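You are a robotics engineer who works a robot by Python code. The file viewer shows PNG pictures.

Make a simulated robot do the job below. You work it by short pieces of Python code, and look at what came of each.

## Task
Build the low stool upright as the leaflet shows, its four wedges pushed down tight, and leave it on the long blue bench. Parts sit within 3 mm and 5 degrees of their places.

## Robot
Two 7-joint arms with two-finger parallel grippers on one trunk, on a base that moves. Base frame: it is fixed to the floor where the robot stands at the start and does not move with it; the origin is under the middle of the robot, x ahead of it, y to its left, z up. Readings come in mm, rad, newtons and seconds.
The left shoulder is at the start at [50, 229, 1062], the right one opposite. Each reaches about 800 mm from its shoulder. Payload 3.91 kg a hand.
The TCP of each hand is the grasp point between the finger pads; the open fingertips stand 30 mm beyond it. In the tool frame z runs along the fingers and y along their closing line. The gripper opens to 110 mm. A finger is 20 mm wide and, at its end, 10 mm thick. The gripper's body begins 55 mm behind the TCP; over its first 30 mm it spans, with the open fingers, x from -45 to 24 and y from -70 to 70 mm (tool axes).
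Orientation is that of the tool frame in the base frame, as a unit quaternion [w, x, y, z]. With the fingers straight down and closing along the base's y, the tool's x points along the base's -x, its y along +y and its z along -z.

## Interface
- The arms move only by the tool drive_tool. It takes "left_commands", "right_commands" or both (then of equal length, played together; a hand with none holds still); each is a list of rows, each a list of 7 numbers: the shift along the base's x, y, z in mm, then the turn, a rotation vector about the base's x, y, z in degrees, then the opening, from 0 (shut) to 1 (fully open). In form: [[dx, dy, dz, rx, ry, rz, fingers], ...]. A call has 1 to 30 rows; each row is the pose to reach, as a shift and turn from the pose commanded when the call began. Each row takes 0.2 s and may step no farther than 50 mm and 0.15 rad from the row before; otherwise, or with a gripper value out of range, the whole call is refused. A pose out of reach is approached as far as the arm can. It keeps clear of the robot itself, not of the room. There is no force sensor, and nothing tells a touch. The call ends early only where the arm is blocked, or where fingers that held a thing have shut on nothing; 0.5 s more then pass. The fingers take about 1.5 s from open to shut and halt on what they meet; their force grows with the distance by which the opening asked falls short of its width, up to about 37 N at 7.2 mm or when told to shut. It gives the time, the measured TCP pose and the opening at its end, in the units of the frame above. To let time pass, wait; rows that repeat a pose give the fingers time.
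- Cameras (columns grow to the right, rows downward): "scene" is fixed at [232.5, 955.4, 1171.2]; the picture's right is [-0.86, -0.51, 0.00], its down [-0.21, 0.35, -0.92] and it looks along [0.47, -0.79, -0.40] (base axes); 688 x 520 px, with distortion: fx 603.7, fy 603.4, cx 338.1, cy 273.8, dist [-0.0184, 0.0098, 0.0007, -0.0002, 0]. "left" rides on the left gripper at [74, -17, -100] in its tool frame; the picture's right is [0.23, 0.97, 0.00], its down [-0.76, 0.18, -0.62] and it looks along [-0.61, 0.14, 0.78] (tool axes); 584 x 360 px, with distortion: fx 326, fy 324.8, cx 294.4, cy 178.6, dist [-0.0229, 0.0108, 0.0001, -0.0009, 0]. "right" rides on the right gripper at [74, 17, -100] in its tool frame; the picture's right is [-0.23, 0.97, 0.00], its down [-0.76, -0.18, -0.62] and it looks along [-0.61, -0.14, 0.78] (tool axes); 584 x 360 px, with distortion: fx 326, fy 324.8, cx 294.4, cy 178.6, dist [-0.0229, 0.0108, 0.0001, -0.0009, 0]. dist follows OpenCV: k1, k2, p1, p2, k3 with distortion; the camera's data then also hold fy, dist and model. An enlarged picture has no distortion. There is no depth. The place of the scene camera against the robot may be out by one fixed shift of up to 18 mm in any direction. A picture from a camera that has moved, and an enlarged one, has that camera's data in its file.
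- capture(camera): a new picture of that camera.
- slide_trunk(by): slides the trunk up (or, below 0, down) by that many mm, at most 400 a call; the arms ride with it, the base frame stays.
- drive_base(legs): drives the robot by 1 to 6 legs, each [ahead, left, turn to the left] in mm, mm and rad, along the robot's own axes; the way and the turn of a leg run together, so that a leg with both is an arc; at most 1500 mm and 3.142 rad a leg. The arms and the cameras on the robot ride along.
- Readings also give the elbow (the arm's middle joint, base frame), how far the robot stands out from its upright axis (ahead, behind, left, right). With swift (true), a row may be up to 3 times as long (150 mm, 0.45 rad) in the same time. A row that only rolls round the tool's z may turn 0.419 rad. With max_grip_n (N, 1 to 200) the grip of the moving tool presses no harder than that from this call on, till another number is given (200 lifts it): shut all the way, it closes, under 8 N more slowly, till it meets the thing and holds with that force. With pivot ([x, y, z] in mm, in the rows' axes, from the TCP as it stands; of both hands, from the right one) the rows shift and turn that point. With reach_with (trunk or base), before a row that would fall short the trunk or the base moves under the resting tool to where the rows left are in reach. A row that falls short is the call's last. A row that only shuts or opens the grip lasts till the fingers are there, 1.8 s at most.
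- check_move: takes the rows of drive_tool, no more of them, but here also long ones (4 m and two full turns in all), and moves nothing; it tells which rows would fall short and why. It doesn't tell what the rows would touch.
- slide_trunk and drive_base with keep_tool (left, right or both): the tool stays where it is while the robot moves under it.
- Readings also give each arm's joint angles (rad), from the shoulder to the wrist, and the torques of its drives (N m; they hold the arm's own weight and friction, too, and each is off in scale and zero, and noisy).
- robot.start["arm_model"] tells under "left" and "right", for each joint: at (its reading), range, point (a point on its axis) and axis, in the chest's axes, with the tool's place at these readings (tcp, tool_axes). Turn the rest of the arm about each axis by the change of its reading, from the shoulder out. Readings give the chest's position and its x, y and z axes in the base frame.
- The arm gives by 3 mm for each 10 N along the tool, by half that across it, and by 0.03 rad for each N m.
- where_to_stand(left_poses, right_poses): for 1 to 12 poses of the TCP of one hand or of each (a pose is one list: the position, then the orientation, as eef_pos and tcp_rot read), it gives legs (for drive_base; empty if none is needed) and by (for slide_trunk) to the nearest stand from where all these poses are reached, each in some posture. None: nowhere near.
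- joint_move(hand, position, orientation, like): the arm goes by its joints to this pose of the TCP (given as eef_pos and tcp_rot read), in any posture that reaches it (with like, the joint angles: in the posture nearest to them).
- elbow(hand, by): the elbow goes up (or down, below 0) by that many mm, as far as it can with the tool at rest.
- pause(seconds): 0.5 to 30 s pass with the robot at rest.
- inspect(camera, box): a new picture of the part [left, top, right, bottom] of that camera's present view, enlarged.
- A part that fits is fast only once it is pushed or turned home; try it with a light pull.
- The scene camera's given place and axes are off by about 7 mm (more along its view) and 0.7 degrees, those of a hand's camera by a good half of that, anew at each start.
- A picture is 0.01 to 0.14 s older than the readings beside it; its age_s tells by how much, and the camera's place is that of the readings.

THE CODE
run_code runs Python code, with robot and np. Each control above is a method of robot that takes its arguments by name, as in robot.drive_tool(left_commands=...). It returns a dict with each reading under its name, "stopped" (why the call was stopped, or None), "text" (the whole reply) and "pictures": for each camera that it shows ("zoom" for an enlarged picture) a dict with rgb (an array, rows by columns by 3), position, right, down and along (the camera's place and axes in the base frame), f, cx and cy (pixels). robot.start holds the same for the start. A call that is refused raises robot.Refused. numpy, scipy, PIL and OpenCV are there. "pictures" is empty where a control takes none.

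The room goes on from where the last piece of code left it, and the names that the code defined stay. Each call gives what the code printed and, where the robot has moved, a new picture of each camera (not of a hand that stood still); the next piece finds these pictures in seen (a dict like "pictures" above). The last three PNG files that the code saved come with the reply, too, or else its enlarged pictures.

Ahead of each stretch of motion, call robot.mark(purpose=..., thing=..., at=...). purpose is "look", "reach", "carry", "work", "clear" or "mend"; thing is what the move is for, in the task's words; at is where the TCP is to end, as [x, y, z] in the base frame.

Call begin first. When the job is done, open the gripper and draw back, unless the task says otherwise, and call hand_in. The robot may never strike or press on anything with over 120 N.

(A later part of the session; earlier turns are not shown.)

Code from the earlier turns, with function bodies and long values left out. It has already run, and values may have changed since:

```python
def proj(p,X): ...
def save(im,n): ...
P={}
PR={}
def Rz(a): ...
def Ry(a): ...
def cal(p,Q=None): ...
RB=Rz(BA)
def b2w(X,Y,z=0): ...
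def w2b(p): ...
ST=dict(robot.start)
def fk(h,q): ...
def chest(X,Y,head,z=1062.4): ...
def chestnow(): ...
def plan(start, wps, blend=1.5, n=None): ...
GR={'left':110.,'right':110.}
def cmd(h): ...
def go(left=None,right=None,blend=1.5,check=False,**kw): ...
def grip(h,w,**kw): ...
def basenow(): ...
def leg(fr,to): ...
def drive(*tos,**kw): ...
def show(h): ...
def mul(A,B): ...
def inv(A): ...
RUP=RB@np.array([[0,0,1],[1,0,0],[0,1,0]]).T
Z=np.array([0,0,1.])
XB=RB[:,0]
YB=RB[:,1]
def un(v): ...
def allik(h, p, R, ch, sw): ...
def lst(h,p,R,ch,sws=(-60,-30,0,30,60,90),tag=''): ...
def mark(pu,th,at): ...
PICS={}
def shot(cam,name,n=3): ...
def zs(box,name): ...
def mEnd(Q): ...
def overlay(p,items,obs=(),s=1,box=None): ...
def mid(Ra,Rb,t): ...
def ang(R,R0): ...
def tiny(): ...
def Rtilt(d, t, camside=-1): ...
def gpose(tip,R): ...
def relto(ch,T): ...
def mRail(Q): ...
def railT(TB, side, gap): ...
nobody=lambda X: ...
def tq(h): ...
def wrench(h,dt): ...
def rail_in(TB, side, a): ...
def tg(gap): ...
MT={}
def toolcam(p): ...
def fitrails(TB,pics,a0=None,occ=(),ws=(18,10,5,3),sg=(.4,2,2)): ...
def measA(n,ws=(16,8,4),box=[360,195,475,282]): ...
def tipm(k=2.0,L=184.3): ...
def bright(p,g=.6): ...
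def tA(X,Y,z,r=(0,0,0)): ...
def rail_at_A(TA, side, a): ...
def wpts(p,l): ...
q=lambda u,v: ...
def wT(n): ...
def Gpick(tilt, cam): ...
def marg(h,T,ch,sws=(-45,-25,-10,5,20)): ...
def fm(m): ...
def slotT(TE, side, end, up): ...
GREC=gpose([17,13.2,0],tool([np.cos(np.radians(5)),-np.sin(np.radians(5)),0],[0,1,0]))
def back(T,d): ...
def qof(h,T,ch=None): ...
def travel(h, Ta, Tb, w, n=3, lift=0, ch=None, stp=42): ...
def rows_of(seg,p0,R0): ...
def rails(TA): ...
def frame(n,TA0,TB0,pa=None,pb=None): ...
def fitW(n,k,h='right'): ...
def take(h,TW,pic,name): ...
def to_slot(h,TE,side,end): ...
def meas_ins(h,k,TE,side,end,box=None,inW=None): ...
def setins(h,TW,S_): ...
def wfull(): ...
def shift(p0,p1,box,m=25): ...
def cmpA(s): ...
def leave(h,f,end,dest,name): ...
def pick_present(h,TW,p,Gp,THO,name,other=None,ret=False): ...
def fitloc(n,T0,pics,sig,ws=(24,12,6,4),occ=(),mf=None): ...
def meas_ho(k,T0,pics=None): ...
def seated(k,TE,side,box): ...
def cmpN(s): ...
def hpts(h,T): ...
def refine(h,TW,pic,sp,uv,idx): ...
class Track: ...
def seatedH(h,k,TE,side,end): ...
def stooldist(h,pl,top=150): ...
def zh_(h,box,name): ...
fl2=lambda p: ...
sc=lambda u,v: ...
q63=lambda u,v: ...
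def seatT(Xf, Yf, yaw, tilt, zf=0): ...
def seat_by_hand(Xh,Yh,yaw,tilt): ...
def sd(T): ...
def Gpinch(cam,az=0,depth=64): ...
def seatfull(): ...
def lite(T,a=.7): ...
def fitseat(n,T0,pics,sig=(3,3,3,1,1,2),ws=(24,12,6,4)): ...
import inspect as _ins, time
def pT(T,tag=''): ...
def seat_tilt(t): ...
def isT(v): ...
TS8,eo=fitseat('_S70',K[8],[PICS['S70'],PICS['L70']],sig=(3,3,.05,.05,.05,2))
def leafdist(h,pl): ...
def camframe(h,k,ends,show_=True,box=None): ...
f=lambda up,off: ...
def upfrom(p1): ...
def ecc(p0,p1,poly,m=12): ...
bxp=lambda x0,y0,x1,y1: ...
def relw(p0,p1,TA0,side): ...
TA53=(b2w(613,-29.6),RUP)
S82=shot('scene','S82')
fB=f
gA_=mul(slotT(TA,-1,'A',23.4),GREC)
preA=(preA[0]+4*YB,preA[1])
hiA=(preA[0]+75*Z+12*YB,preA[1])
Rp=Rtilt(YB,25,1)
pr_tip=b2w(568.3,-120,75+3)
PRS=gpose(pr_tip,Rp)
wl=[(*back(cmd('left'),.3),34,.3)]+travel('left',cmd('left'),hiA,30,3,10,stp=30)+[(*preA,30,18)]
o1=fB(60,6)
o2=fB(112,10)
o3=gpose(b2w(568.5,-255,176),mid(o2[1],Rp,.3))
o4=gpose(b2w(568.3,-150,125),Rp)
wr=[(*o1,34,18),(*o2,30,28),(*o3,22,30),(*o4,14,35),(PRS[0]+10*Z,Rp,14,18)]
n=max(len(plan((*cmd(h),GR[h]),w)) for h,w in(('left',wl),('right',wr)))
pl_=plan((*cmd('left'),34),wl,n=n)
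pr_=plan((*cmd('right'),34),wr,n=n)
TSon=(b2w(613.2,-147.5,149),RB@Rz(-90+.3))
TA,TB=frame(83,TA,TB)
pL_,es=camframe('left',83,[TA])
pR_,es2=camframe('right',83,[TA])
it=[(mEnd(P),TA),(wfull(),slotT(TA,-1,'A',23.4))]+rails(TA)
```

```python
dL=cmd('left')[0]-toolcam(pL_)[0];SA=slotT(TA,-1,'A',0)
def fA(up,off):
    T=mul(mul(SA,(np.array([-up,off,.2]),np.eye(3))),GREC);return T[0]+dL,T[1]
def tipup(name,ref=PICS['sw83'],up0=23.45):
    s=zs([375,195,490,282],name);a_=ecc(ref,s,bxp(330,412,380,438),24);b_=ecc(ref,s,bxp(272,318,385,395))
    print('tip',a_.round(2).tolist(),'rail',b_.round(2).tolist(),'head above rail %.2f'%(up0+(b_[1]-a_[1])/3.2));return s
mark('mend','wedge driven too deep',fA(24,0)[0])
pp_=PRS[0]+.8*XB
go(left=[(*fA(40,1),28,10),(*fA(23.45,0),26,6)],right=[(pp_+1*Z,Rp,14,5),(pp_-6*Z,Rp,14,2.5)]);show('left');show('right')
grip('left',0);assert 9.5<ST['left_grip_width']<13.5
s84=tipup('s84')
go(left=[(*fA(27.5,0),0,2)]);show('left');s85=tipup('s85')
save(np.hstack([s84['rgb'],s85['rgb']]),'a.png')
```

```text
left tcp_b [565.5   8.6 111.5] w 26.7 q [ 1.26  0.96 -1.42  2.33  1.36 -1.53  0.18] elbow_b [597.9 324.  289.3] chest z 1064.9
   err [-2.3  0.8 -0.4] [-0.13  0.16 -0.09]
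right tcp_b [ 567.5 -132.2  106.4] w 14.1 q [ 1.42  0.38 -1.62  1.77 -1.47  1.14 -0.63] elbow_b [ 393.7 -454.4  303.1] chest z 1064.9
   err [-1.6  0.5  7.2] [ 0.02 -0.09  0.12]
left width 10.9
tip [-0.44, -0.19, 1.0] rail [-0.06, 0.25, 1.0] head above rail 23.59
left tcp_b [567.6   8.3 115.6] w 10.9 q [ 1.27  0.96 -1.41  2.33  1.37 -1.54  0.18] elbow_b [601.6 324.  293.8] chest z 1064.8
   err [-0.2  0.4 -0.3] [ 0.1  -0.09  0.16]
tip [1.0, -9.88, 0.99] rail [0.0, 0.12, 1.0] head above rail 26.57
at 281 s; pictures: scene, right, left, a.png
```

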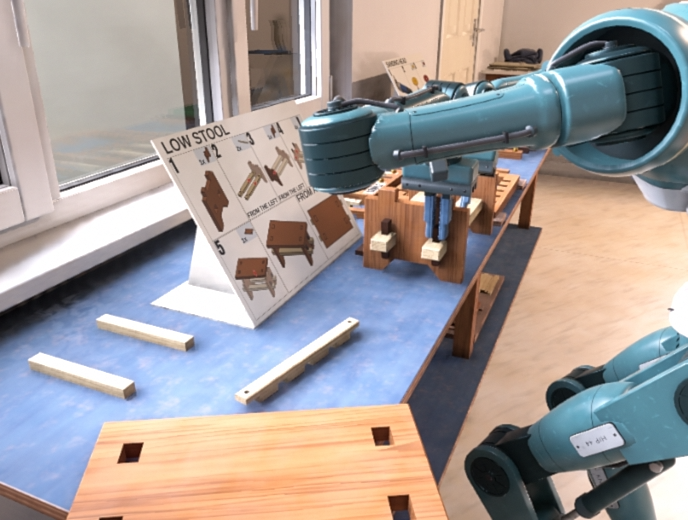

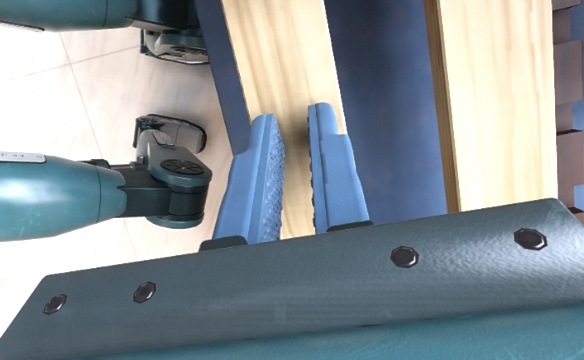

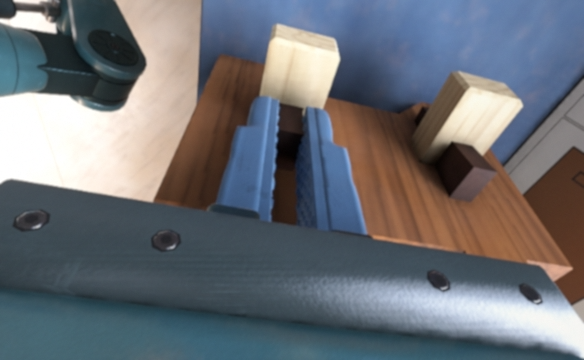

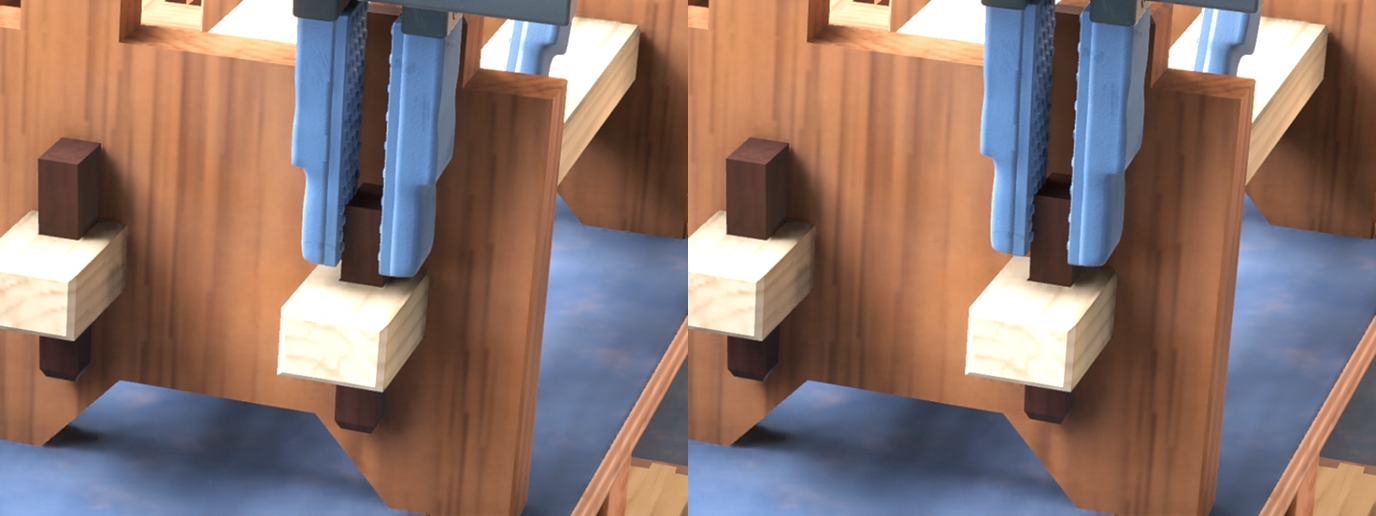

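```python
mark('work','wedge driven too deep',fA(24,0)[0])
go(left=[(*fA(20.3,0),0,2.5)]);show('left');s86=tipup('s86');tiny()
```

```text
left tcp_b [567.1   8.2 111.8] w 10.9 q [ 1.26  0.96 -1.41  2.33  1.36 -1.53  0.18] elbow_b [600.6 323.9 291.4] chest z 1064.9
   err [-0.7  0.4  3.1] [ 0.   -0.33  0.09]
tip [-0.19, 0.0, 1.0] rail [-0.25, 0.25, 1.0] head above rail 23.53
at 282 s; pictures: scene, left
```

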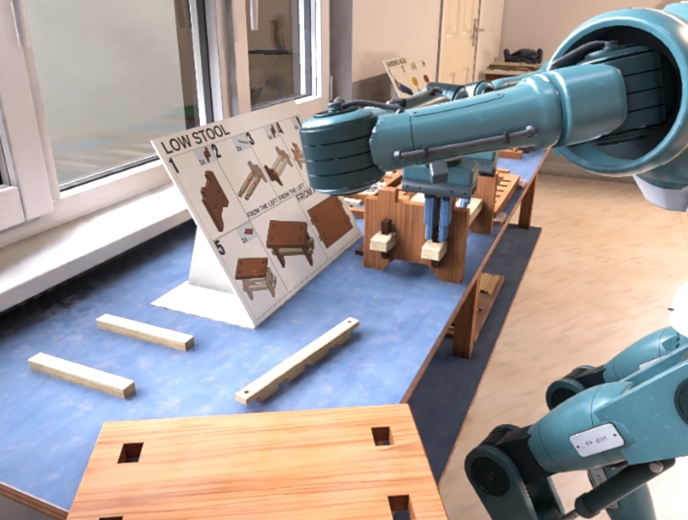

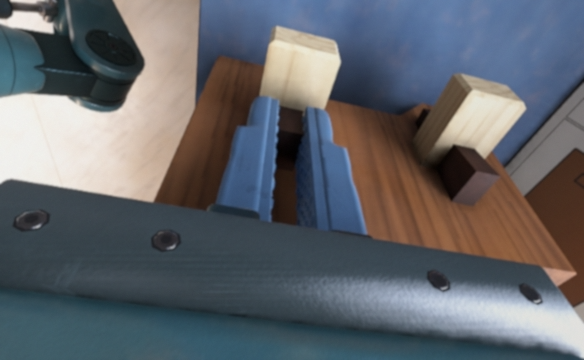

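```python
go(left=[(*fA(25.5,0),0,2.5)]);show('left');s87=tipup('s87');tiny()
```

```text
left tcp_b [567.2   8.1 111.7] w 10.9 q [ 1.26  0.96 -1.41  2.33  1.36 -1.54  0.18] elbow_b [601.  323.5 290. ] chest z 1064.6
   err [-0.6  0.3 -2.2] [ 0.02 -0.16  0.16]
tip [0.06, 0.31, 1.0] rail [-0.12, 0.12, 1.0] head above rail 23.39
at 283 s; pictures: scene
```

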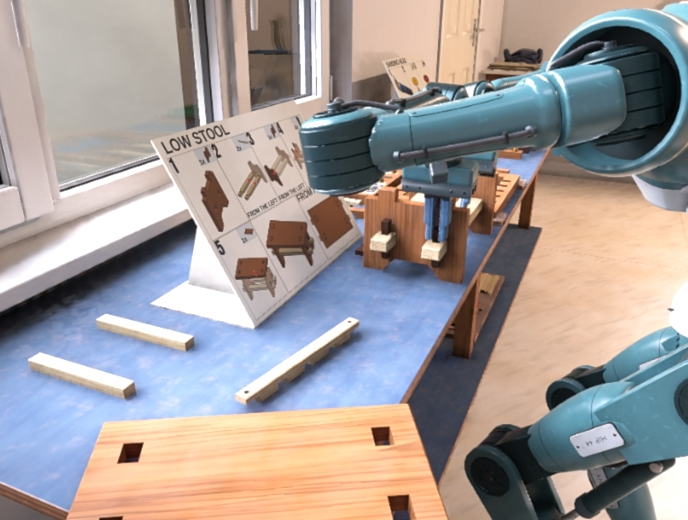

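```python
def tipup(name,ref=PICS['sw83'],up0=23.45):
    s=zs([375,195,490,282],name);a_=ecc(ref,s,bxp(330,412,380,438),24);b_=ecc(ref,s,bxp(272,318,385,395));u=up0+(b_[1]-a_[1])/3.2
    print('tip',a_.round(2).tolist(),'rail',b_.round(2).tolist(),'head above rail %.2f'%u);return u
for c_ in(26.1,26.4,26.7):
    go(left=[(*fA(c_,0),0,2.5)],blend=.3);u=tipup('s88');print(c_,ST['time'])
    if u>23.8: break
show('left');tiny()
```

```text
tip [0.0, -0.25, 1.0] rail [-0.25, 0.12, 1.0] head above rail 23.57
26.1 283.7
tip [0.56, -6.62, 0.99] rail [-0.19, 0.19, 1.0] head above rail 25.58
26.4 284.2
left tcp_b [565.4   7.9 113.8] w 10.9 q [ 1.26  0.96 -1.41  2.33  1.36 -1.54  0.18] elbow_b [596.7 323.5 288. ] chest z 1065.6
   err [-2.3  0.1 -1. ] [ 0.02 -0.16  0.16]
at 284 s; pictures: scene
```

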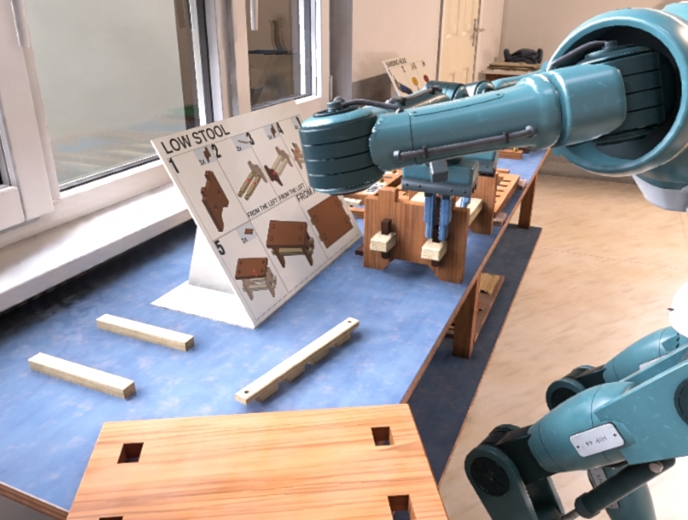

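```python
go(left=[(*fA(21.8,0),0,2)]);u=tipup('s89');show('left');tiny()
```

```text
tip [0.38, -2.06, 0.99] rail [-0.19, 0.19, 1.0] head above rail 24.15
left tcp_b [566.    8.5 112.8] w 10.9 q [ 1.26  0.96 -1.41  2.33  1.36 -1.54  0.18] elbow_b [600.  324.9 290.9] chest z 1064.3
   err [-1.8  0.7  2.6] [-0.06 -0.08  0.16]
at 285 s; pictures: scene
```

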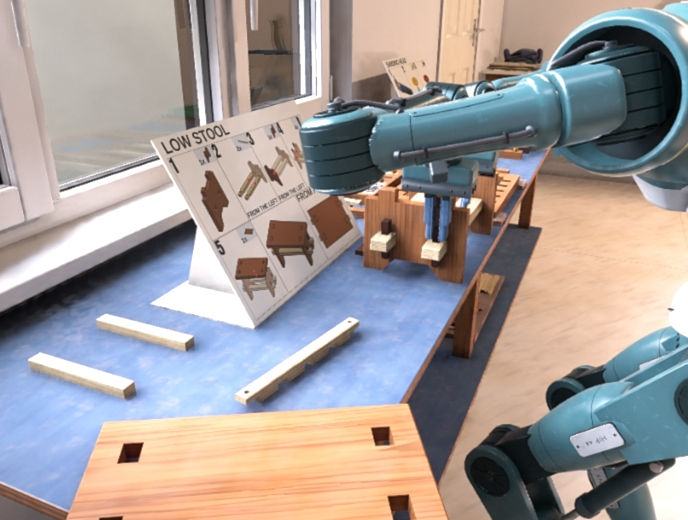

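```python
go(left=[(*fA(21.5,0),0,2)],blend=.3);u=tipup('s90')
go(left=[(*fA(25.2,0),0,2.5)],blend=.5);u=tipup('s91');show('left');tiny()
```

```text
tip [0.31, -1.56, 1.0] rail [-0.19, 0.19, 1.0] head above rail 24.00
tip [0.31, -1.06, 1.0] rail [-0.19, 0.19, 1.0] head above rail 23.84
left tcp_b [565.9   8.6 112.5] w 10.9 q [ 1.26  0.96 -1.41  2.33  1.36 -1.54  0.18] elbow_b [595.7 325.6 288.8] chest z 1064.0
   err [-1.9  0.8 -1.1] [-0.07 -0.25  0.  ]
at 286 s; pictures: scene
```

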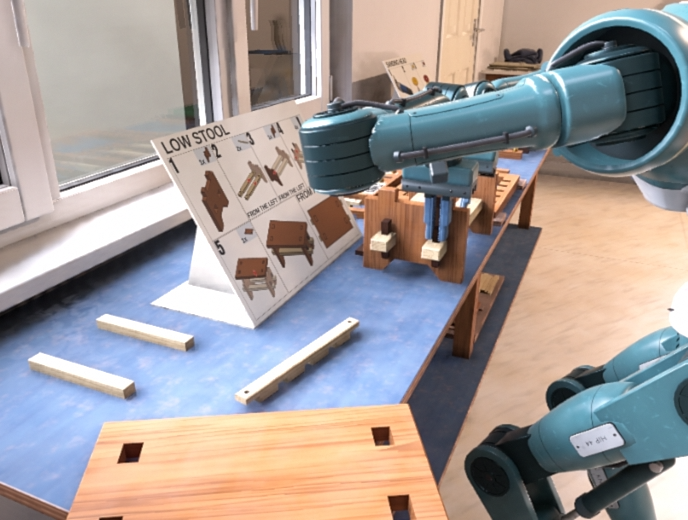

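```python
S7=(60,-130,0);ch7=chest(*S7);GS=Gpinch(1,0,56)
RpS=Rtilt(XB,25,1);hovR=gpose(b2w(613,-375,245),RpS);prsR=gpose(b2w(613,-277,152),RpS)
hR0=relto(ch7,hovR);pT(hR0,'right before drive');print(fm(marg('right',hovR,ch7)),fm(marg('right',prsR,ch7)))
gS=mul(TS8,GS);preS=back(gS,85);pT(gS);pT(preS)
for tag,T in(('pre',preS),('pinch',gS),('place',mul(TSon,GS))): lst('left',*T,ch7,(-15,0,15,30),tag)
u1=fA(62,6);u2=fA(125,22);u3=(u2[0]+25*Z+50*YB+20*XB,u2[1])
wl=[(*u1,30,18),(*u2,34,30),(*u3,40,30)]
c=cmd('right');r1=(c[0]+12*Z,c[1]);r2=(c[0]+125*Z-35*YB,c[1]);wr=[(*r1,14,7),(*r2,14,32)]+travel('right',r2,hR0,14,3,15)
n=max(len(plan((*cmd(h),30 if h=='left' else 14),w)) for h,w in(('left',wl),('right',wr)))
pl_=plan((*cmd('left'),30),wl,n=n);pr_=plan((*c,14),wr,n=n)
print(n,[round(np.linalg.norm(hpts('left',a_)[:,None]-hpts('right',b_)[None],axis=2).min()) for a_,b_ in zip(pl_,pr_)])
print('R tip',[w2b(back(b_,-30)[0]).round().tolist() for b_ in pr_])
print(go(left=wl,right=wr,check=True))
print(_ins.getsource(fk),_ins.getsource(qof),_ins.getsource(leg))
print({k:v for k,v in ST.items() if 'stand' in k or 'reach' in k or 'out' in k})
```

```text
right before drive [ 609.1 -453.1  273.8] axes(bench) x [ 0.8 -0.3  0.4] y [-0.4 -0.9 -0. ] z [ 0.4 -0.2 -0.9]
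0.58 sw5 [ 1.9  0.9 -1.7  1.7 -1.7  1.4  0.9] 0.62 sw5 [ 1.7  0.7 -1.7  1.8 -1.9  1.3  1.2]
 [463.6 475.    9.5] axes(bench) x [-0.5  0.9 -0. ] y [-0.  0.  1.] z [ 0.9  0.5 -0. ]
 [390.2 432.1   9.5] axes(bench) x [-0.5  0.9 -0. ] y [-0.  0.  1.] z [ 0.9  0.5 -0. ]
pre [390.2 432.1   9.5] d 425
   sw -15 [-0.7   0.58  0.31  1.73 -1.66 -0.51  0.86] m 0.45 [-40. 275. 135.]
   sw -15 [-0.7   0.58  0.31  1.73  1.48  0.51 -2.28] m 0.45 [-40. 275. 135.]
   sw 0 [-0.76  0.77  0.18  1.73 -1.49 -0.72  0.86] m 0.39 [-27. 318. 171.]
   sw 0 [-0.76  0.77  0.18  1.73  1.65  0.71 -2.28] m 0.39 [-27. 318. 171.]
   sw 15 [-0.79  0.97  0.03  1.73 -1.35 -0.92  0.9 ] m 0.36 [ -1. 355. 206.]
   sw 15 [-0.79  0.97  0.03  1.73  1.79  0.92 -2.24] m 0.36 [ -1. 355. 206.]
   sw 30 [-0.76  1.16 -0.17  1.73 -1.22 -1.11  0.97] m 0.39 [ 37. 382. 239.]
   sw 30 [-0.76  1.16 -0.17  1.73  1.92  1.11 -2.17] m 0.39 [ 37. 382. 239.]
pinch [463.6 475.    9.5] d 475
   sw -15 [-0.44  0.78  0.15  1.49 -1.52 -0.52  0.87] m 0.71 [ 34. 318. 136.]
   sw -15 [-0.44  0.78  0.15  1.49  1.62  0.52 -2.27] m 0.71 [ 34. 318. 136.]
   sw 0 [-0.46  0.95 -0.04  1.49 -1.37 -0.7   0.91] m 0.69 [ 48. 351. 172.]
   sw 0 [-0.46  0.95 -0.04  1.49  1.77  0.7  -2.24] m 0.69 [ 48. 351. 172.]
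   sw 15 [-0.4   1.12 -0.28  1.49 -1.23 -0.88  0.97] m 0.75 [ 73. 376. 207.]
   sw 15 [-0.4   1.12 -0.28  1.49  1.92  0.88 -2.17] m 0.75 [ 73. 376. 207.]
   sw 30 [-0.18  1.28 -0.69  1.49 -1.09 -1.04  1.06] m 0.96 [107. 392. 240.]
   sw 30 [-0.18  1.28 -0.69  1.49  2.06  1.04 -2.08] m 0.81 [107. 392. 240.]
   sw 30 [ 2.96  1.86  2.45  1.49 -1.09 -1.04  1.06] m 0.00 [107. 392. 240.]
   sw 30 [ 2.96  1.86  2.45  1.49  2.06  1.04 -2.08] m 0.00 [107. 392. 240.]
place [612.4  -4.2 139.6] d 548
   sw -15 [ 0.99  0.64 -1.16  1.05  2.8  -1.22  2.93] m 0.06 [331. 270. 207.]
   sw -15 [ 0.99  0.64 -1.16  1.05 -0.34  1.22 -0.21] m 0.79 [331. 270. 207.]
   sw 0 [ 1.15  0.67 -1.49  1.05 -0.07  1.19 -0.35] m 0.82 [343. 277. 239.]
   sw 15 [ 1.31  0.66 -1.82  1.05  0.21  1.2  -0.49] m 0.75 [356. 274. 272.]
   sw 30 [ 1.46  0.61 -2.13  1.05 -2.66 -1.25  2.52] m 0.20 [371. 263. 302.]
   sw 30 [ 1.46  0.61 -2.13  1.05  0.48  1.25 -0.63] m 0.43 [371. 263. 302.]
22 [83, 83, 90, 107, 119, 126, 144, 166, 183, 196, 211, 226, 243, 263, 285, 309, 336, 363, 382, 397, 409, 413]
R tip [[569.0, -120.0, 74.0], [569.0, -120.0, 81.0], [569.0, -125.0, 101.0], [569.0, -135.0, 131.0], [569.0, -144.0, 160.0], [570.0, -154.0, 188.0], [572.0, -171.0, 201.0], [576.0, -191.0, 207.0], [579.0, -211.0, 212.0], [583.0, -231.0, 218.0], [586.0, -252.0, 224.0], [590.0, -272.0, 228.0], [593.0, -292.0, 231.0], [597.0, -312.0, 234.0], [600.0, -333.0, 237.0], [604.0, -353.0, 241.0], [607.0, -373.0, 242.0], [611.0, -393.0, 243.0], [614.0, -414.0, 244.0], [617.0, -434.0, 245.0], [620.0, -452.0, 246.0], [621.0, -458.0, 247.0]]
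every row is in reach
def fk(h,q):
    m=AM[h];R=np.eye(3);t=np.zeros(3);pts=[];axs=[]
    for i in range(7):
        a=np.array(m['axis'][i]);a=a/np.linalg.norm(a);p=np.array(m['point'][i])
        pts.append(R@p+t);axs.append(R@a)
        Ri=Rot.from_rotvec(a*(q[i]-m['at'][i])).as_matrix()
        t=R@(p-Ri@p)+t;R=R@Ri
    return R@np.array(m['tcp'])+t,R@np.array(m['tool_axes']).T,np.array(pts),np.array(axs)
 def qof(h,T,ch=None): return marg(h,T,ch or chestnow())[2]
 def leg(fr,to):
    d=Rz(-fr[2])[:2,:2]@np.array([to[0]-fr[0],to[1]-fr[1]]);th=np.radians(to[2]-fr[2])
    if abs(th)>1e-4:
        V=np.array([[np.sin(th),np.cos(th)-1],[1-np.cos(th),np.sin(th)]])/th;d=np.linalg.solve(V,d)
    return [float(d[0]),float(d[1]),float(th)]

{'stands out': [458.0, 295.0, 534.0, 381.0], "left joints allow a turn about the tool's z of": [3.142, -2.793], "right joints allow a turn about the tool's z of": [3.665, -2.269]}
at 286 s; pictures: scene
```

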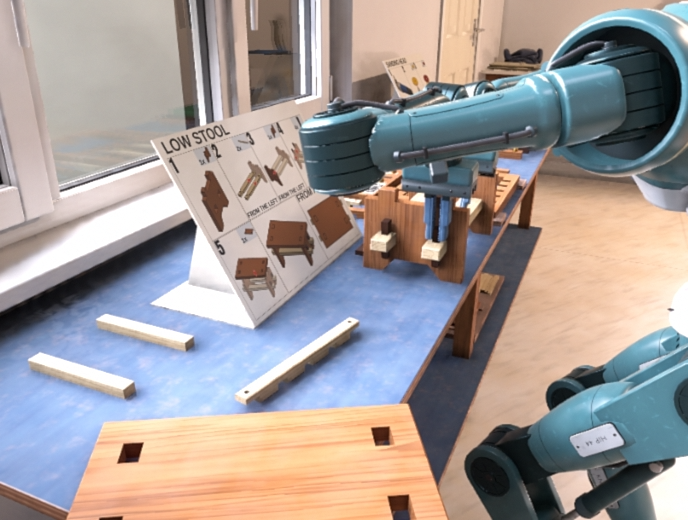

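```python
S7=(75,-172,2);ch7=chest(*S7);hovR=gpose(b2w(613,-380,245),RpS);hR0=relto(ch7,hovR);pT(hR0)
wr=[(*r1,14,7),(*r2,14,32)]+travel('right',r2,hR0,14,3,15)
wl=[(*u1,30,18),(*u2,40,30),(*u3,50,30)]
t=go(left=wl,right=wr,check=True);assert t.startswith('every'),t
mark('clear','wedge',u3[0]);grip('left',30)
go(left=wl,right=wr);show('left');show('right')
TA,TB=frame(92,TA,TB);s1=seated(92,TA,1,[335,190,450,277]);s2=seated(93,TA,-1,[375,195,490,282])
pR_,es=camframe('right',92,[TB])
it=[(mEnd(P),TB),(wfull(),slotT(TB,-1,'B',24)),(wfull(),slotT(TB,1,'B',24))]+[(mRail(P),railT(TB,s_,-.3)) for s_ in(1,-1)]
save(overlay(pR_,it,es,1),'a.png')
```

```text
[ 595.3 -427.2  273.8] axes(bench) x [ 0.8 -0.4  0.4] y [-0.4 -0.9 -0. ] z [ 0.4 -0.2 -0.9]
left width 29.8
left tcp_b [586.9  81.1 238.1] w 49.4 q [ 1.5   1.22 -1.16  2.35  1.8  -1.74 -0.02] elbow_b [562.3 383.7 344.6] chest z 1065.6
   err [-0.7  1.1 -0.3] [-0.06 -0.09 -0.  ]
right tcp_b [ 594.9 -425.8  273.8] w 13.6 q [ 1.92  0.88 -1.69  1.85 -1.69  1.42  1.  ] elbow_b [ 259.6 -541.5  414.3] chest z 1065.6
   err [-0.4  1.4  0. ] [-0.09 -0.12  0.12]
_FA92 [ 0.08 -0.03 -0.   -0.09 -0.    0.04] | pic shifts | n,med [(186, 0.07)]
_FB92 [ 0.12  0.05 -0.   -0.01  0.    0.03] | pic shifts | n,med [(122, 0.06)]
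A [612.6 -27.9  -0. ] [-0.15 -0.03  0.37] B [ 614.2 -287.1   -0. ] [-0.15 -0.01  0.34]
_w [-0.17  0.    0.14 -0.   -0.54  0.01] [(42, 0.13)]
head above rail 24.16
_w [ 0.08  0.   -0.06  0.01 -0.36  0.02] [(44, 0.11)]
head above rail 23.92
_pR92 [0.42, 1.78, 0.43, 0.21, 0.16, -0.03] [(106, 0.27)]
at 293 s; pictures: scene, right, left, a.png
```

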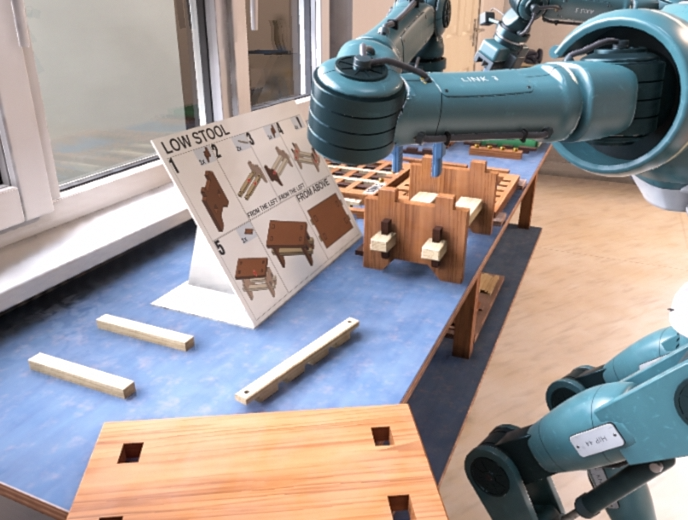

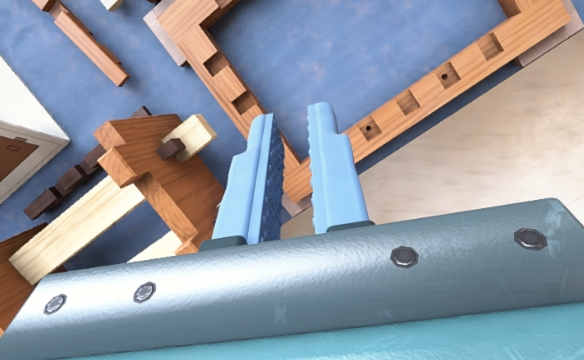

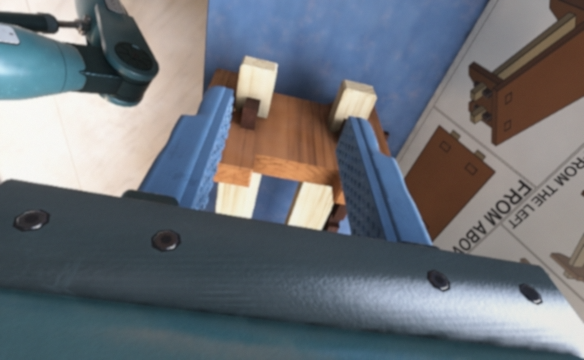

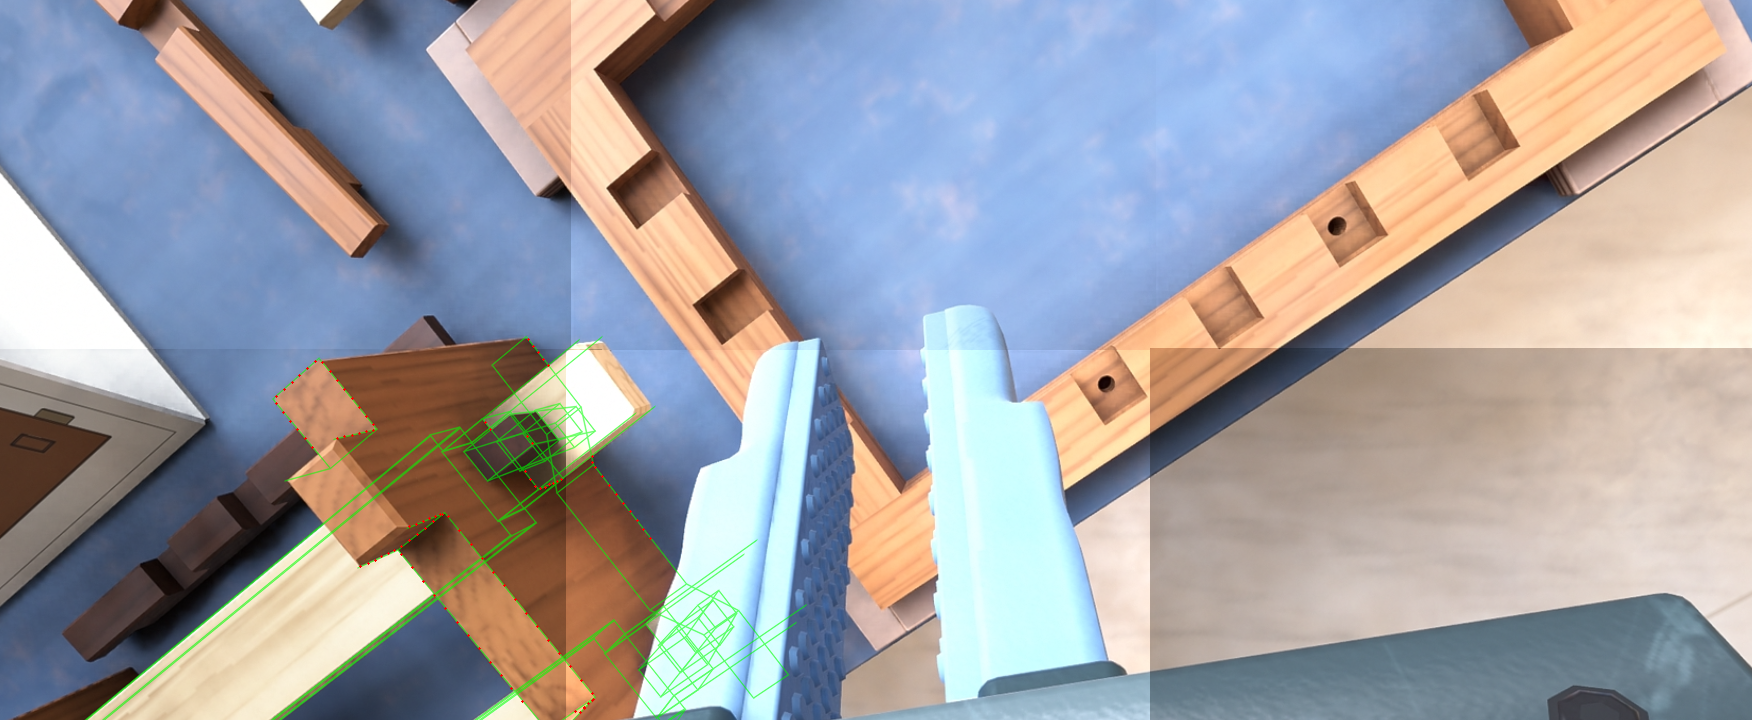

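```python
def wedgeH(p,TE,side,end):
    PR[p['id']]=(P[p['id']].copy(),np.array([.02]*3+[.005]*3));Tr=railT(TE,side,-.2) if end=='B' else rail_at_A(TE,side,[-.2,0,0,0,0])
    T,eo=fitloc('_w',slotT(TE,side,end,24),[p],(2,.02,.4,.1,1,.05),ws=(8,5,3),occ=[(mRail(P),Tr),(mEnd(P),TE)]);print('head above rail',round(-mul(inv(slotT(TE,side,end,0)),T)[0][0],2));return T,eo
wedgeH(pR_,TB,1,'B')
def simview(p,T,items,s=.45):
    q=dict(p);q.pop('id',None);C=mul(T,MT[p['cam']]);q['position']=C[0];q['right'],q['down'],q['along']=C[1].T
    q['rgb']=(p['rgb']*.45).astype(np.uint8);return overlay(q,items,s=s)
Th=(TSon[0]+25*Z,TSon[1]);it2=[(mEnd(P),TB),(wfull(),slotT(TB,-1,'B',24)),(wfull(),slotT(TB,1,'B',24)),(seatfull(),Th)]
cands=[hovR,gpose(b2w(540,-380,245),RpS),gpose(b2w(560,-400,235),Rtilt(XB,40,1)),gpose(b2w(590,-370,225),Rtilt(XB+YB*.6,40,1))]
ims=[simview(pR_,T,it2) for T in cands];save(np.vstack([np.hstack(ims[:2]),np.hstack(ims[2:])]),'a.png')
for T in cands: print(fm(marg('right',T,ch7)))
# left arm's swing in joint space
q0=np.array(ST['left_joint angles']);preS=back(gS,85);preS=(preS[0]+6*Z,preS[1])
sol=[x for x in allik('left',*preS,ch7,(-15,0,15,30,45)) if x[1][5]>0 and x[2]>0]
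for x in sol: print(x[0],x[1].round(2).tolist(),round(x[2],2))
q1=sol[2][1]
for t_ in np.linspace(0,1,11):
    k=fk('left',q0+(q1-q0)*t_);T=mul(ch7,k[:2]);print('%.1f'%t_,'tip',w2b(back(T,-30)[0]).round(),'cam',w2b(mul(T,MT['left'])[0]).round(),'elbow',w2b(ch7[0]+ch7[1]@k[2][3]).round())
```

```text
_w [-0.19  0.    0.44  0.02 -0.   -0.  ] [(33, 0.54)]
head above rail 24.19
0.53 sw5 [ 1.9  0.9 -1.7  1.8 -1.7  1.4  1. ]
0.32 sw5 [ 2.   1.  -1.7  2.1 -1.7  1.5  1.2]
0.24 sw-10 [ 1.4  1.1 -1.2  2.3 -2.1  1.5  1.1]
0.43 sw-10 [ 1.4  1.2 -1.2  2.1 -1.8  1.2  0.4]
-15 [-0.68, 0.62, 0.38, 1.65, 1.32, 0.43, -2.08] 0.47
0 [-0.75, 0.8, 0.25, 1.65, 1.54, 0.62, -2.13] 0.4
15 [-0.81, 0.98, 0.11, 1.65, 1.71, 0.82, -2.12] 0.34
30 [-0.82, 1.17, -0.06, 1.65, 1.85, 1.01, -2.06] 0.34
45 [-0.68, 1.36, -0.38, 1.65, 1.99, 1.19, -1.99] 0.47
0.0 tip [383.  79. 205.] cam [332. 149. 328.] elbow [231. 347. 343.]
0.1 tip [413.  28. 190.] cam [368. 136. 285.] elbow [234. 345. 315.]
0.2 tip [448.  -9. 184.] cam [402. 122. 243.] elbow [230. 342. 285.]
0.3 tip [489. -25. 180.] cam [435. 114. 202.] elbow [219. 339. 257.]
0.4 tip [532. -15. 171.] cam [464. 119. 161.] elbow [200. 336. 230.]
0.5 tip [571.  23. 152.] cam [486. 142. 120.] elbow [175. 333. 208.]
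0.6 tip [595.  86. 121.] cam [492. 186.  77.] elbow [144. 329. 192.]
0.7 tip [595. 169.  83.] cam [474. 246.  36.] elbow [109. 325. 184.]
0.8 tip [564. 264.  45.] cam [429. 317.   4.] elbow [ 72. 321. 184.]
0.9 tip [502. 360.  19.] cam [357. 387. -11.] elbow [ 34. 318. 193.]
1.0 tip [416. 447.  16.] cam [267. 445.  -2.] elbow [ -1. 314. 211.]
at 293 s; pictures: a.png
```

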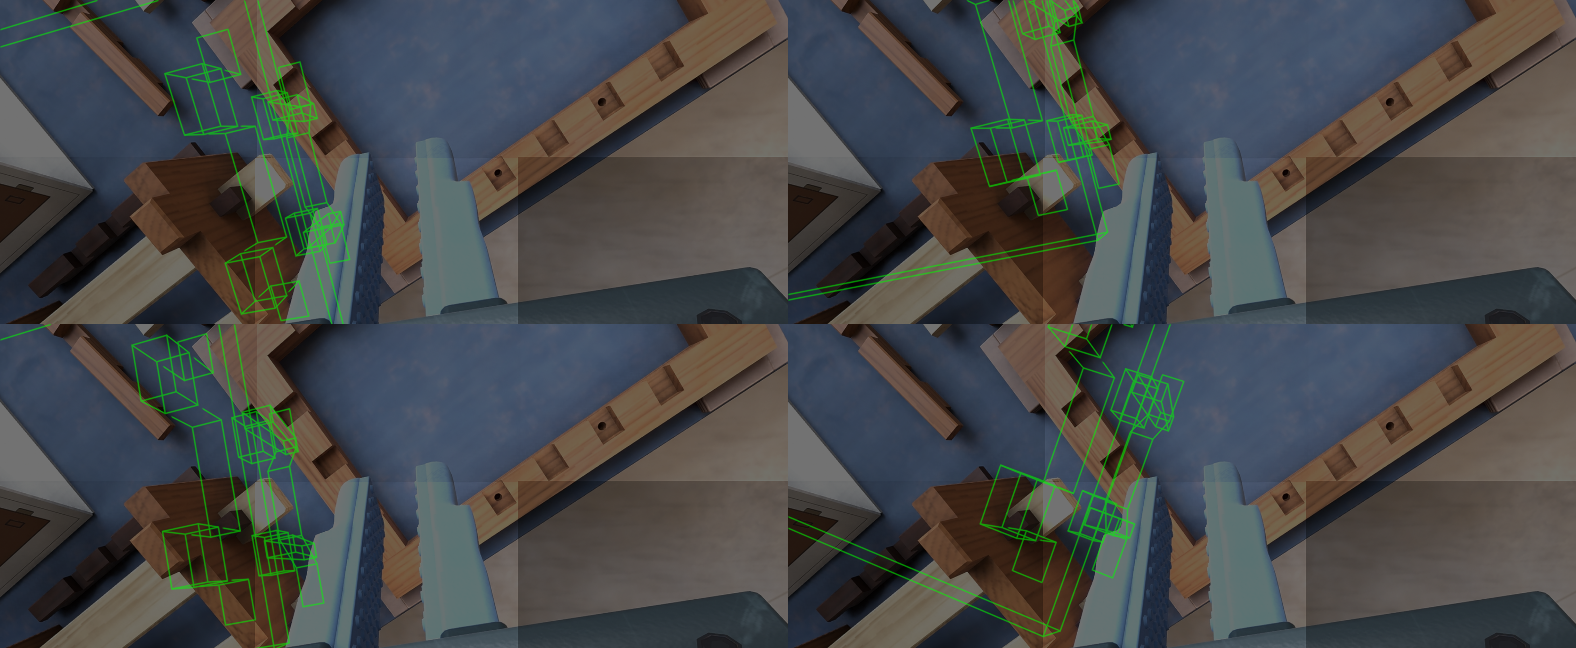

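```python
S7=(58,-150,-1);ch7=chest(*S7)
pT(back(mul(ch7,mul(inv(chestnow()),cmd('right'))),-30),'right tip after')
def swing(q0,q1,ch_,n=21):
    Ts=[mul(ch_,fk('left',q0+(q1-q0)*t_)[:2]) for t_ in np.linspace(0,1,n)];p_=np.array([T[0] for T in Ts]);u=un(p_[-1]-p_[0]);dv=(p_-p_[0])-np.outer((p_-p_[0])@u,u)
    return Ts,min(stooldist('left',Ts)),round(np.linalg.norm(dv,axis=1).max()),round(min((hpts('left',T)[:,2]-P['zb'][0]).min() for T in Ts)),round(np.linalg.norm(np.diff(p_,axis=0),axis=1).sum())
for dz in(60,110,160,210):
  for pit in(0,-15):
    T=back(gS,85);T=(T[0]+dz*Z,TS8[1]@Ry(pit)@TS8[1].T@T[1])
    for x in allik('left',*T,ch7,(0,15,30,45)):
        if x[1][5]>0 and x[2]>.2: print(dz,pit,x[0],x[1].round(1).tolist(),'m %.2f'%x[2],'stool, dev, low, len',swing(q0,x[1],ch7)[1:])
print(leg(basenow(),S7))
```

```text
right tip after [ 583.6 -385.2  243.4] axes(bench) x [ 0.9 -0.1  0.4] y [-0.1 -1.  -0. ] z [ 0.4 -0.  -0.9]
60 0 0 [-0.9, 0.8, 0.4, 1.9, 1.8, 0.6, -2.4] m 0.23 stool, dev, low, len (50, 179, 13, 732)
60 -15 0 [-0.8, 0.8, 0.3, 1.7, 1.4, 0.9, -2.1] m 0.37 stool, dev, low, len (49, 213, -12, 757)
60 -15 15 [-0.8, 1.0, 0.1, 1.7, 1.6, 1.1, -2.1] m 0.31 stool, dev, low, len (32, 206, -13, 727)
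60 -15 30 [-0.9, 1.2, -0.0, 1.7, 1.8, 1.3, -2.1] m 0.29 stool, dev, low, len (20, 201, -14, 700)
60 -15 45 [-0.8, 1.4, -0.3, 1.7, 1.9, 1.5, -2.0] m 0.40 stool, dev, low, len (21, 195, -15, 679)
110 0 45 [1.1, 1.8, -2.1, 2.0, 2.2, 1.2, -2.1] m 0.47 stool, dev, low, len (62, 146, 61, 569)
110 -15 0 [-0.9, 0.8, 0.4, 1.9, 1.6, 0.8, -2.2] m 0.24 stool, dev, low, len (66, 188, 35, 729)
160 0 0 [2.0, 2.3, -2.4, 2.1, 2.2, 0.6, -2.7] m 0.20 stool, dev, low, len (131, 108, 114, 459)
160 0 15 [1.7, 2.2, -2.3, 2.1, 2.2, 0.8, -2.5] m 0.28 stool, dev, low, len (109, 113, 114, 484)
160 0 30 [1.3, 2.0, -2.1, 2.1, 2.2, 1.0, -2.3] m 0.39 stool, dev, low, len (88, 121, 114, 515)
160 0 45 [0.8, 1.9, -1.8, 2.1, 2.2, 1.1, -2.1] m 0.39 stool, dev, low, len (72, 129, 102, 543)
160 -15 45 [1.1, 1.8, -2.0, 2.0, 2.0, 1.4, -2.1] m 0.51 stool, dev, low, len (53, 155, 86, 584)
210 0 15 [1.5, 2.2, -2.0, 2.2, 2.4, 0.7, -2.5] m 0.30 stool, dev, low, len (115, 106, 164, 480)
210 0 30 [1.1, 2.1, -1.8, 2.2, 2.3, 0.9, -2.3] m 0.30 stool, dev, low, len (99, 108, 159, 501)
210 0 45 [0.7, 2.1, -1.5, 2.2, 2.3, 1.1, -2.1] m 0.30 stool, dev, low, len (89, 113, 140, 517)
210 -15 0 [2.0, 2.3, -2.4, 2.1, 1.9, 0.7, -2.4] m 0.20 stool, dev, low, len (125, 118, 138, 466)
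210 -15 15 [1.7, 2.1, -2.3, 2.1, 2.0, 0.9, -2.3] m 0.29 stool, dev, low, len (103, 126, 138, 498)
210 -15 30 [1.3, 2.0, -2.1, 2.1, 2.0, 1.2, -2.2] m 0.40 stool, dev, low, len (82, 134, 138, 532)
210 -15 45 [0.8, 1.9, -1.7, 2.1, 2.1, 1.4, -2.1] m 0.40 stool, dev, low, len (66, 139, 128, 562)
[-112.64616291671351, -152.33929599252897, 0.36962978572970234]
at 293 s; pictures: none, as the robot has not moved
```

```python
def benchdist(Ts):
    o=[]
    for T in Ts:
        V=(np.vstack([hpts('left',T),np.array([[0,40,30],[0,-40,30],[100,-17,-110]])@T[1].T+T[0]])-[0,0,P['zb'][0]])@RB;o.append(np.hypot(np.maximum(0,np.where(V[:,1]>340,470,508)-V[:,0]),np.maximum(0,V[:,2]-20)).min())
    return round(min(o))
for st in((85,-150,12),(70,-130,12),(100,-150,20),(80,-120,20)):
    c_=chest(*st);print('==',st,'right hover',fm(marg('right',gpose(b2w(585,-385,245),RpS),c_)))
    lst('left',*mul(TSon,GS),c_,(0,),'place');lst('left',*gS,c_,(0,),'pinch')
    for dz in(10,50,90):
        T=back(gS,85);T=(T[0]+dz*Z,T[1])
        for x in allik('left',*T,c_,(0,15,30)):
            if x[1][5]>0 and x[2]>.2:
                sw_=swing(q0,x[1],c_);print(dz,x[0],x[1].round(1).tolist(),'m %.2f'%x[2],'stool, dev, low, len',sw_[1:],'bench',benchdist(sw_[0][:-1]))
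```

```text
== (85, -150, 12) right hover 0.36 sw-10 [ 1.6  1.3 -1.3  2.1 -1.7  1.6  1. ]
place [612.4  -4.2 139.6] d 572
   sw 0 [ 1.21  0.4  -1.58  0.85 -0.07  1.31 -0.34] m 0.69 [333. 242. 239.]
pinch [463.6 475.    9.5] d 493
   sw 0 [ 0.    1.02 -0.53  1.39 -1.36 -0.69  0.95] m 1.12 [ 50. 341. 172.]
   sw 0 [ 0.    1.02 -0.53  1.39  1.79  0.69 -2.2 ] m 0.81 [ 50. 341. 172.]
10 0 [-0.5, 1.0, -0.1, 1.7, 1.7, 0.7, -2.3] m 0.67 stool, dev, low, len (84, 193, -36, 630) bench 0
10 15 [-0.4, 1.2, -0.4, 1.7, 1.9, 0.9, -2.2] m 0.76 stool, dev, low, len (94, 183, -36, 602) bench 0
10 30 [-0.0, 1.3, -0.9, 1.7, 2.0, 1.1, -2.2] m 0.81 stool, dev, low, len (101, 177, -36, 585) bench 0
50 0 [-0.6, 1.0, 0.0, 1.8, 1.9, 0.7, -2.4] m 0.56 stool, dev, low, len (88, 176, 4, 607) bench 17
50 15 [-0.6, 1.2, -0.2, 1.8, 2.0, 0.9, -2.3] m 0.60 stool, dev, low, len (96, 167, 4, 575) bench 16
50 30 [-0.2, 1.4, -0.7, 1.8, 2.1, 1.1, -2.2] m 0.68 stool, dev, low, len (106, 160, 4, 553) bench 8
90 0 [-0.7, 1.1, 0.2, 1.9, 2.0, 0.7, -2.5] m 0.44 stool, dev, low, len (98, 160, 44, 590) bench 52
90 15 [-0.8, 1.3, 0.1, 1.9, 2.1, 0.9, -2.4] m 0.38 stool, dev, low, len (103, 151, 44, 552) bench 49
90 30 [-0.8, 1.5, -0.0, 1.9, 2.1, 1.1, -2.3] m 0.36 stool, dev, low, len (117, 140, 44, 519) bench 45
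== (70, -130, 12) right hover 0.40 sw-10 [ 1.6  1.3 -1.3  2.1 -1.7  1.6  0.9]
place [612.4  -4.2 139.6] d 583
   sw 0 [ 1.22  0.31 -1.59  0.74 -0.05  1.33 -0.34] m 0.68 [332. 237. 240.]
pinch [463.6 475.    9.5] d 489
   sw 0 [ 0.08  1.02 -0.64  1.42 -1.27 -0.74  0.87] m 1.09 [ 47. 363. 172.]
   sw 0 [ 0.08  1.02 -0.64  1.42  1.87  0.74 -2.27] m 0.73 [ 47. 363. 172.]
10 0 [-0.4, 1.0, -0.2, 1.7, 1.8, 0.8, -2.4] m 0.62 stool, dev, low, len (102, 190, -36, 614) bench 0
10 15 [-0.2, 1.2, -0.6, 1.7, 1.9, 1.0, -2.3] m 0.70 stool, dev, low, len (111, 181, -36, 588) bench 0
10 30 [0.2, 1.3, -1.2, 1.7, 2.1, 1.2, -2.2] m 0.79 stool, dev, low, len (116, 177, -36, 576) bench 0
50 0 [-0.5, 1.0, -0.1, 1.9, 2.0, 0.8, -2.5] m 0.51 stool, dev, low, len (107, 175, 4, 592) bench 20
50 15 [-0.4, 1.2, -0.4, 1.9, 2.0, 1.0, -2.4] m 0.62 stool, dev, low, len (116, 166, 4, 561) bench 20
50 30 [0.2, 1.4, -1.1, 1.9, 2.1, 1.1, -2.3] m 0.66 stool, dev, low, len (121, 163, 4, 546) bench 12
90 0 [-0.6, 1.1, 0.0, 2.0, 2.1, 0.8, -2.6] m 0.40 stool, dev, low, len (116, 160, 44, 576) bench 55
90 15 [-0.6, 1.3, -0.1, 2.0, 2.1, 0.9, -2.4] m 0.54 stool, dev, low, len (124, 150, 44, 538) bench 52
90 30 [0.1, 1.5, -0.9, 2.0, 2.2, 1.1, -2.3] m 0.54 stool, dev, low, len (130, 148, 44, 519) bench 49
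== (100, -150, 20) right hover 0.22 sw-10 [ 0.1  1.6  0.3  2.3 -1.7  1.7  1. ]
place [612.4  -4.2 139.6] d 589
   sw 0 [ 1.23  0.18 -1.63  0.68 -0.06  1.4  -0.34] m 0.58 [329. 216. 240.]
pinch [463.6 475.    9.5] d 503
   sw 0 [ 0.32  0.98 -0.88  1.34 -1.33 -0.69  0.95] m 1.17 [ 50. 341. 172.]
   sw 0 [ 0.32  0.98 -0.88  1.34  1.81  0.69 -2.19] m 0.81 [ 50. 341. 172.]
10 0 [-0.2, 1.0, -0.5, 1.7, 1.8, 0.7, -2.3] m 0.68 stool, dev, low, len (142, 183, -36, 568) bench 0
10 15 [0.1, 1.2, -0.9, 1.7, 1.9, 0.9, -2.2] m 0.75 stool, dev, low, len (148, 174, -36, 549) bench 0
10 30 [0.6, 1.2, -1.6, 1.7, 2.0, 1.1, -2.2] m 0.83 stool, dev, low, len (148, 173, -36, 546) bench 0
50 0 [-0.2, 1.1, -0.4, 1.8, 1.9, 0.7, -2.4] m 0.56 stool, dev, low, len (139, 171, 4, 544) bench 24
50 15 [0.0, 1.3, -0.8, 1.8, 2.0, 0.9, -2.3] m 0.68 stool, dev, low, len (149, 162, 4, 521) bench 22
50 30 [0.8, 1.3, -1.7, 1.8, 2.1, 1.1, -2.2] m 0.72 stool, dev, low, len (149, 162, 4, 518) bench 14
90 0 [-0.3, 1.2, -0.2, 1.9, 2.1, 0.7, -2.6] m 0.45 stool, dev, low, len (143, 159, 44, 527) bench 57
90 15 [-0.1, 1.4, -0.6, 1.9, 2.1, 0.9, -2.4] m 0.60 stool, dev, low, len (152, 150, 44, 498) bench 55
90 30 [1.1, 1.4, -2.0, 1.9, 2.2, 1.1, -2.3] m 0.60 stool, dev, low, len (152, 152, 44, 496) bench 51
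== (80, -120, 20) right hover 0.31 sw-10 [ 1.4  1.6 -1.   2.2 -1.7  1.6  0.9]
place [612.4  -4.2 139.6] d 603
   sw 0 [ 1.24  0.02 -1.64  0.46 -0.04  1.45 -0.34] m 0.42 [328. 200. 240.]
pinch [463.6 475.    9.5] d 495
   sw 0 [ 0.42  0.96 -1.01  1.38 -1.21 -0.76  0.84] m 1.13 [ 47. 372. 172.]
   sw 0 [ 0.42  0.96 -1.01  1.38  1.93  0.76 -2.3 ] m 0.70 [ 47. 372. 172.]
10 0 [-0.0, 1.0, -0.7, 1.7, 1.9, 0.8, -2.4] m 0.58 stool, dev, low, len (163, 181, -36, 553) bench 0
10 15 [0.3, 1.2, -1.2, 1.7, 2.0, 1.0, -2.3] m 0.67 stool, dev, low, len (168, 175, -36, 538) bench 0
10 30 [0.8, 1.2, -1.8, 1.7, 2.1, 1.2, -2.2] m 0.73 stool, dev, low, len (164, 176, -36, 541) bench 0
50 0 [-0.1, 1.1, -0.6, 1.8, 2.0, 0.8, -2.5] m 0.47 stool, dev, low, len (164, 171, 4, 531) bench 27
50 15 [0.3, 1.3, -1.1, 1.8, 2.1, 1.0, -2.4] m 0.60 stool, dev, low, len (170, 165, 4, 513) bench 26
50 30 [1.0, 1.3, -1.9, 1.8, 2.2, 1.2, -2.3] m 0.64 stool, dev, low, len (165, 168, 4, 518) bench 17
90 0 [-0.1, 1.2, -0.5, 2.0, 2.2, 0.8, -2.6] m 0.37 stool, dev, low, len (168, 162, 44, 516) bench 61
90 15 [0.4, 1.3, -1.1, 2.0, 2.2, 1.0, -2.5] m 0.53 stool, dev, low, len (174, 155, 44, 493) bench 57
90 30 [1.3, 1.3, -2.2, 2.0, 2.3, 1.2, -2.3] m 0.41 stool, dev, low, len (167, 160, 44, 499) bench 53
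at 293 s; pictures: none, as the robot has not moved
```

```python
S7=(85,-150,12)
mark('reach','seat',gS[0]);drive(S7,keep_tool='right');show('left');show('right')
ch7=chestnow();q0=np.array(ST['left_joint angles'])
T=back(gS,85);viaS=(T[0]+100*Z,T[1])
for x in allik('left',*viaS,ch7,(0,10,20)):
    if x[1][5]>0 and x[2]>.2:
        sw_=swing(q0,x[1],ch7);print(x[0],x[1].round(2).tolist(),'m %.2f'%x[2],'stool, dev, low, len',sw_[1:],'bench',benchdist(sw_[0]))
        if x[0]==10:q1=x[1]
s=shot('scene','S94');TS9,eo=fitseat('_S94',TS8,[s],sig=(3,3,.05,.05,.05,2));pT(TS9,'seat');print(ang(TS9[1],TS8[1]))
save(overlay(s,[(seatfull(),TS9)],eo,.7),'a.png')
```

```text
base [  89.9 -149.8   11.6]
left tcp_b [347.9 153.2 238.2] w 49.4 q [ 1.5   1.22 -1.16  2.35  1.8  -1.74 -0.02] elbow_b [152.6 388.6 347.1] chest z 1064.6
right tcp_b [ 593.  -426.5  273.5] w 13.6 q [ 1.96  1.28 -1.67  2.04 -1.78  1.67  1.34] elbow_b [ 339.7 -628.7  384. ] chest z 1064.6
0 [-0.76, 1.05, 0.23, 1.98, 2.05, 0.66, -2.56] m 0.39 stool, dev, low, len (99, 156, 54, 591) bench 61
10 [-0.83, 1.19, 0.2, 1.98, 2.07, 0.8, -2.45] m 0.32 stool, dev, low, len (101, 150, 54, 564) bench 59
20 [-0.91, 1.33, 0.18, 1.98, 2.1, 0.92, -2.36] m 0.24 stool, dev, low, len (107, 143, 54, 538) bench 58
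_S94 [-0.56  0.16  0.06 -0.06 -0.07 -0.11] | pic shifts | n,med [(178, 0.42)]
seat [586.7 547.6  18.9] axes(bench) x [0.9 0.5 0. ] y [-0.5  0.9 -0. ] z [-0.  0.  1.]
[-0.06 -0.07 -0.11]
at 298 s; pictures: scene, left, a.png
```

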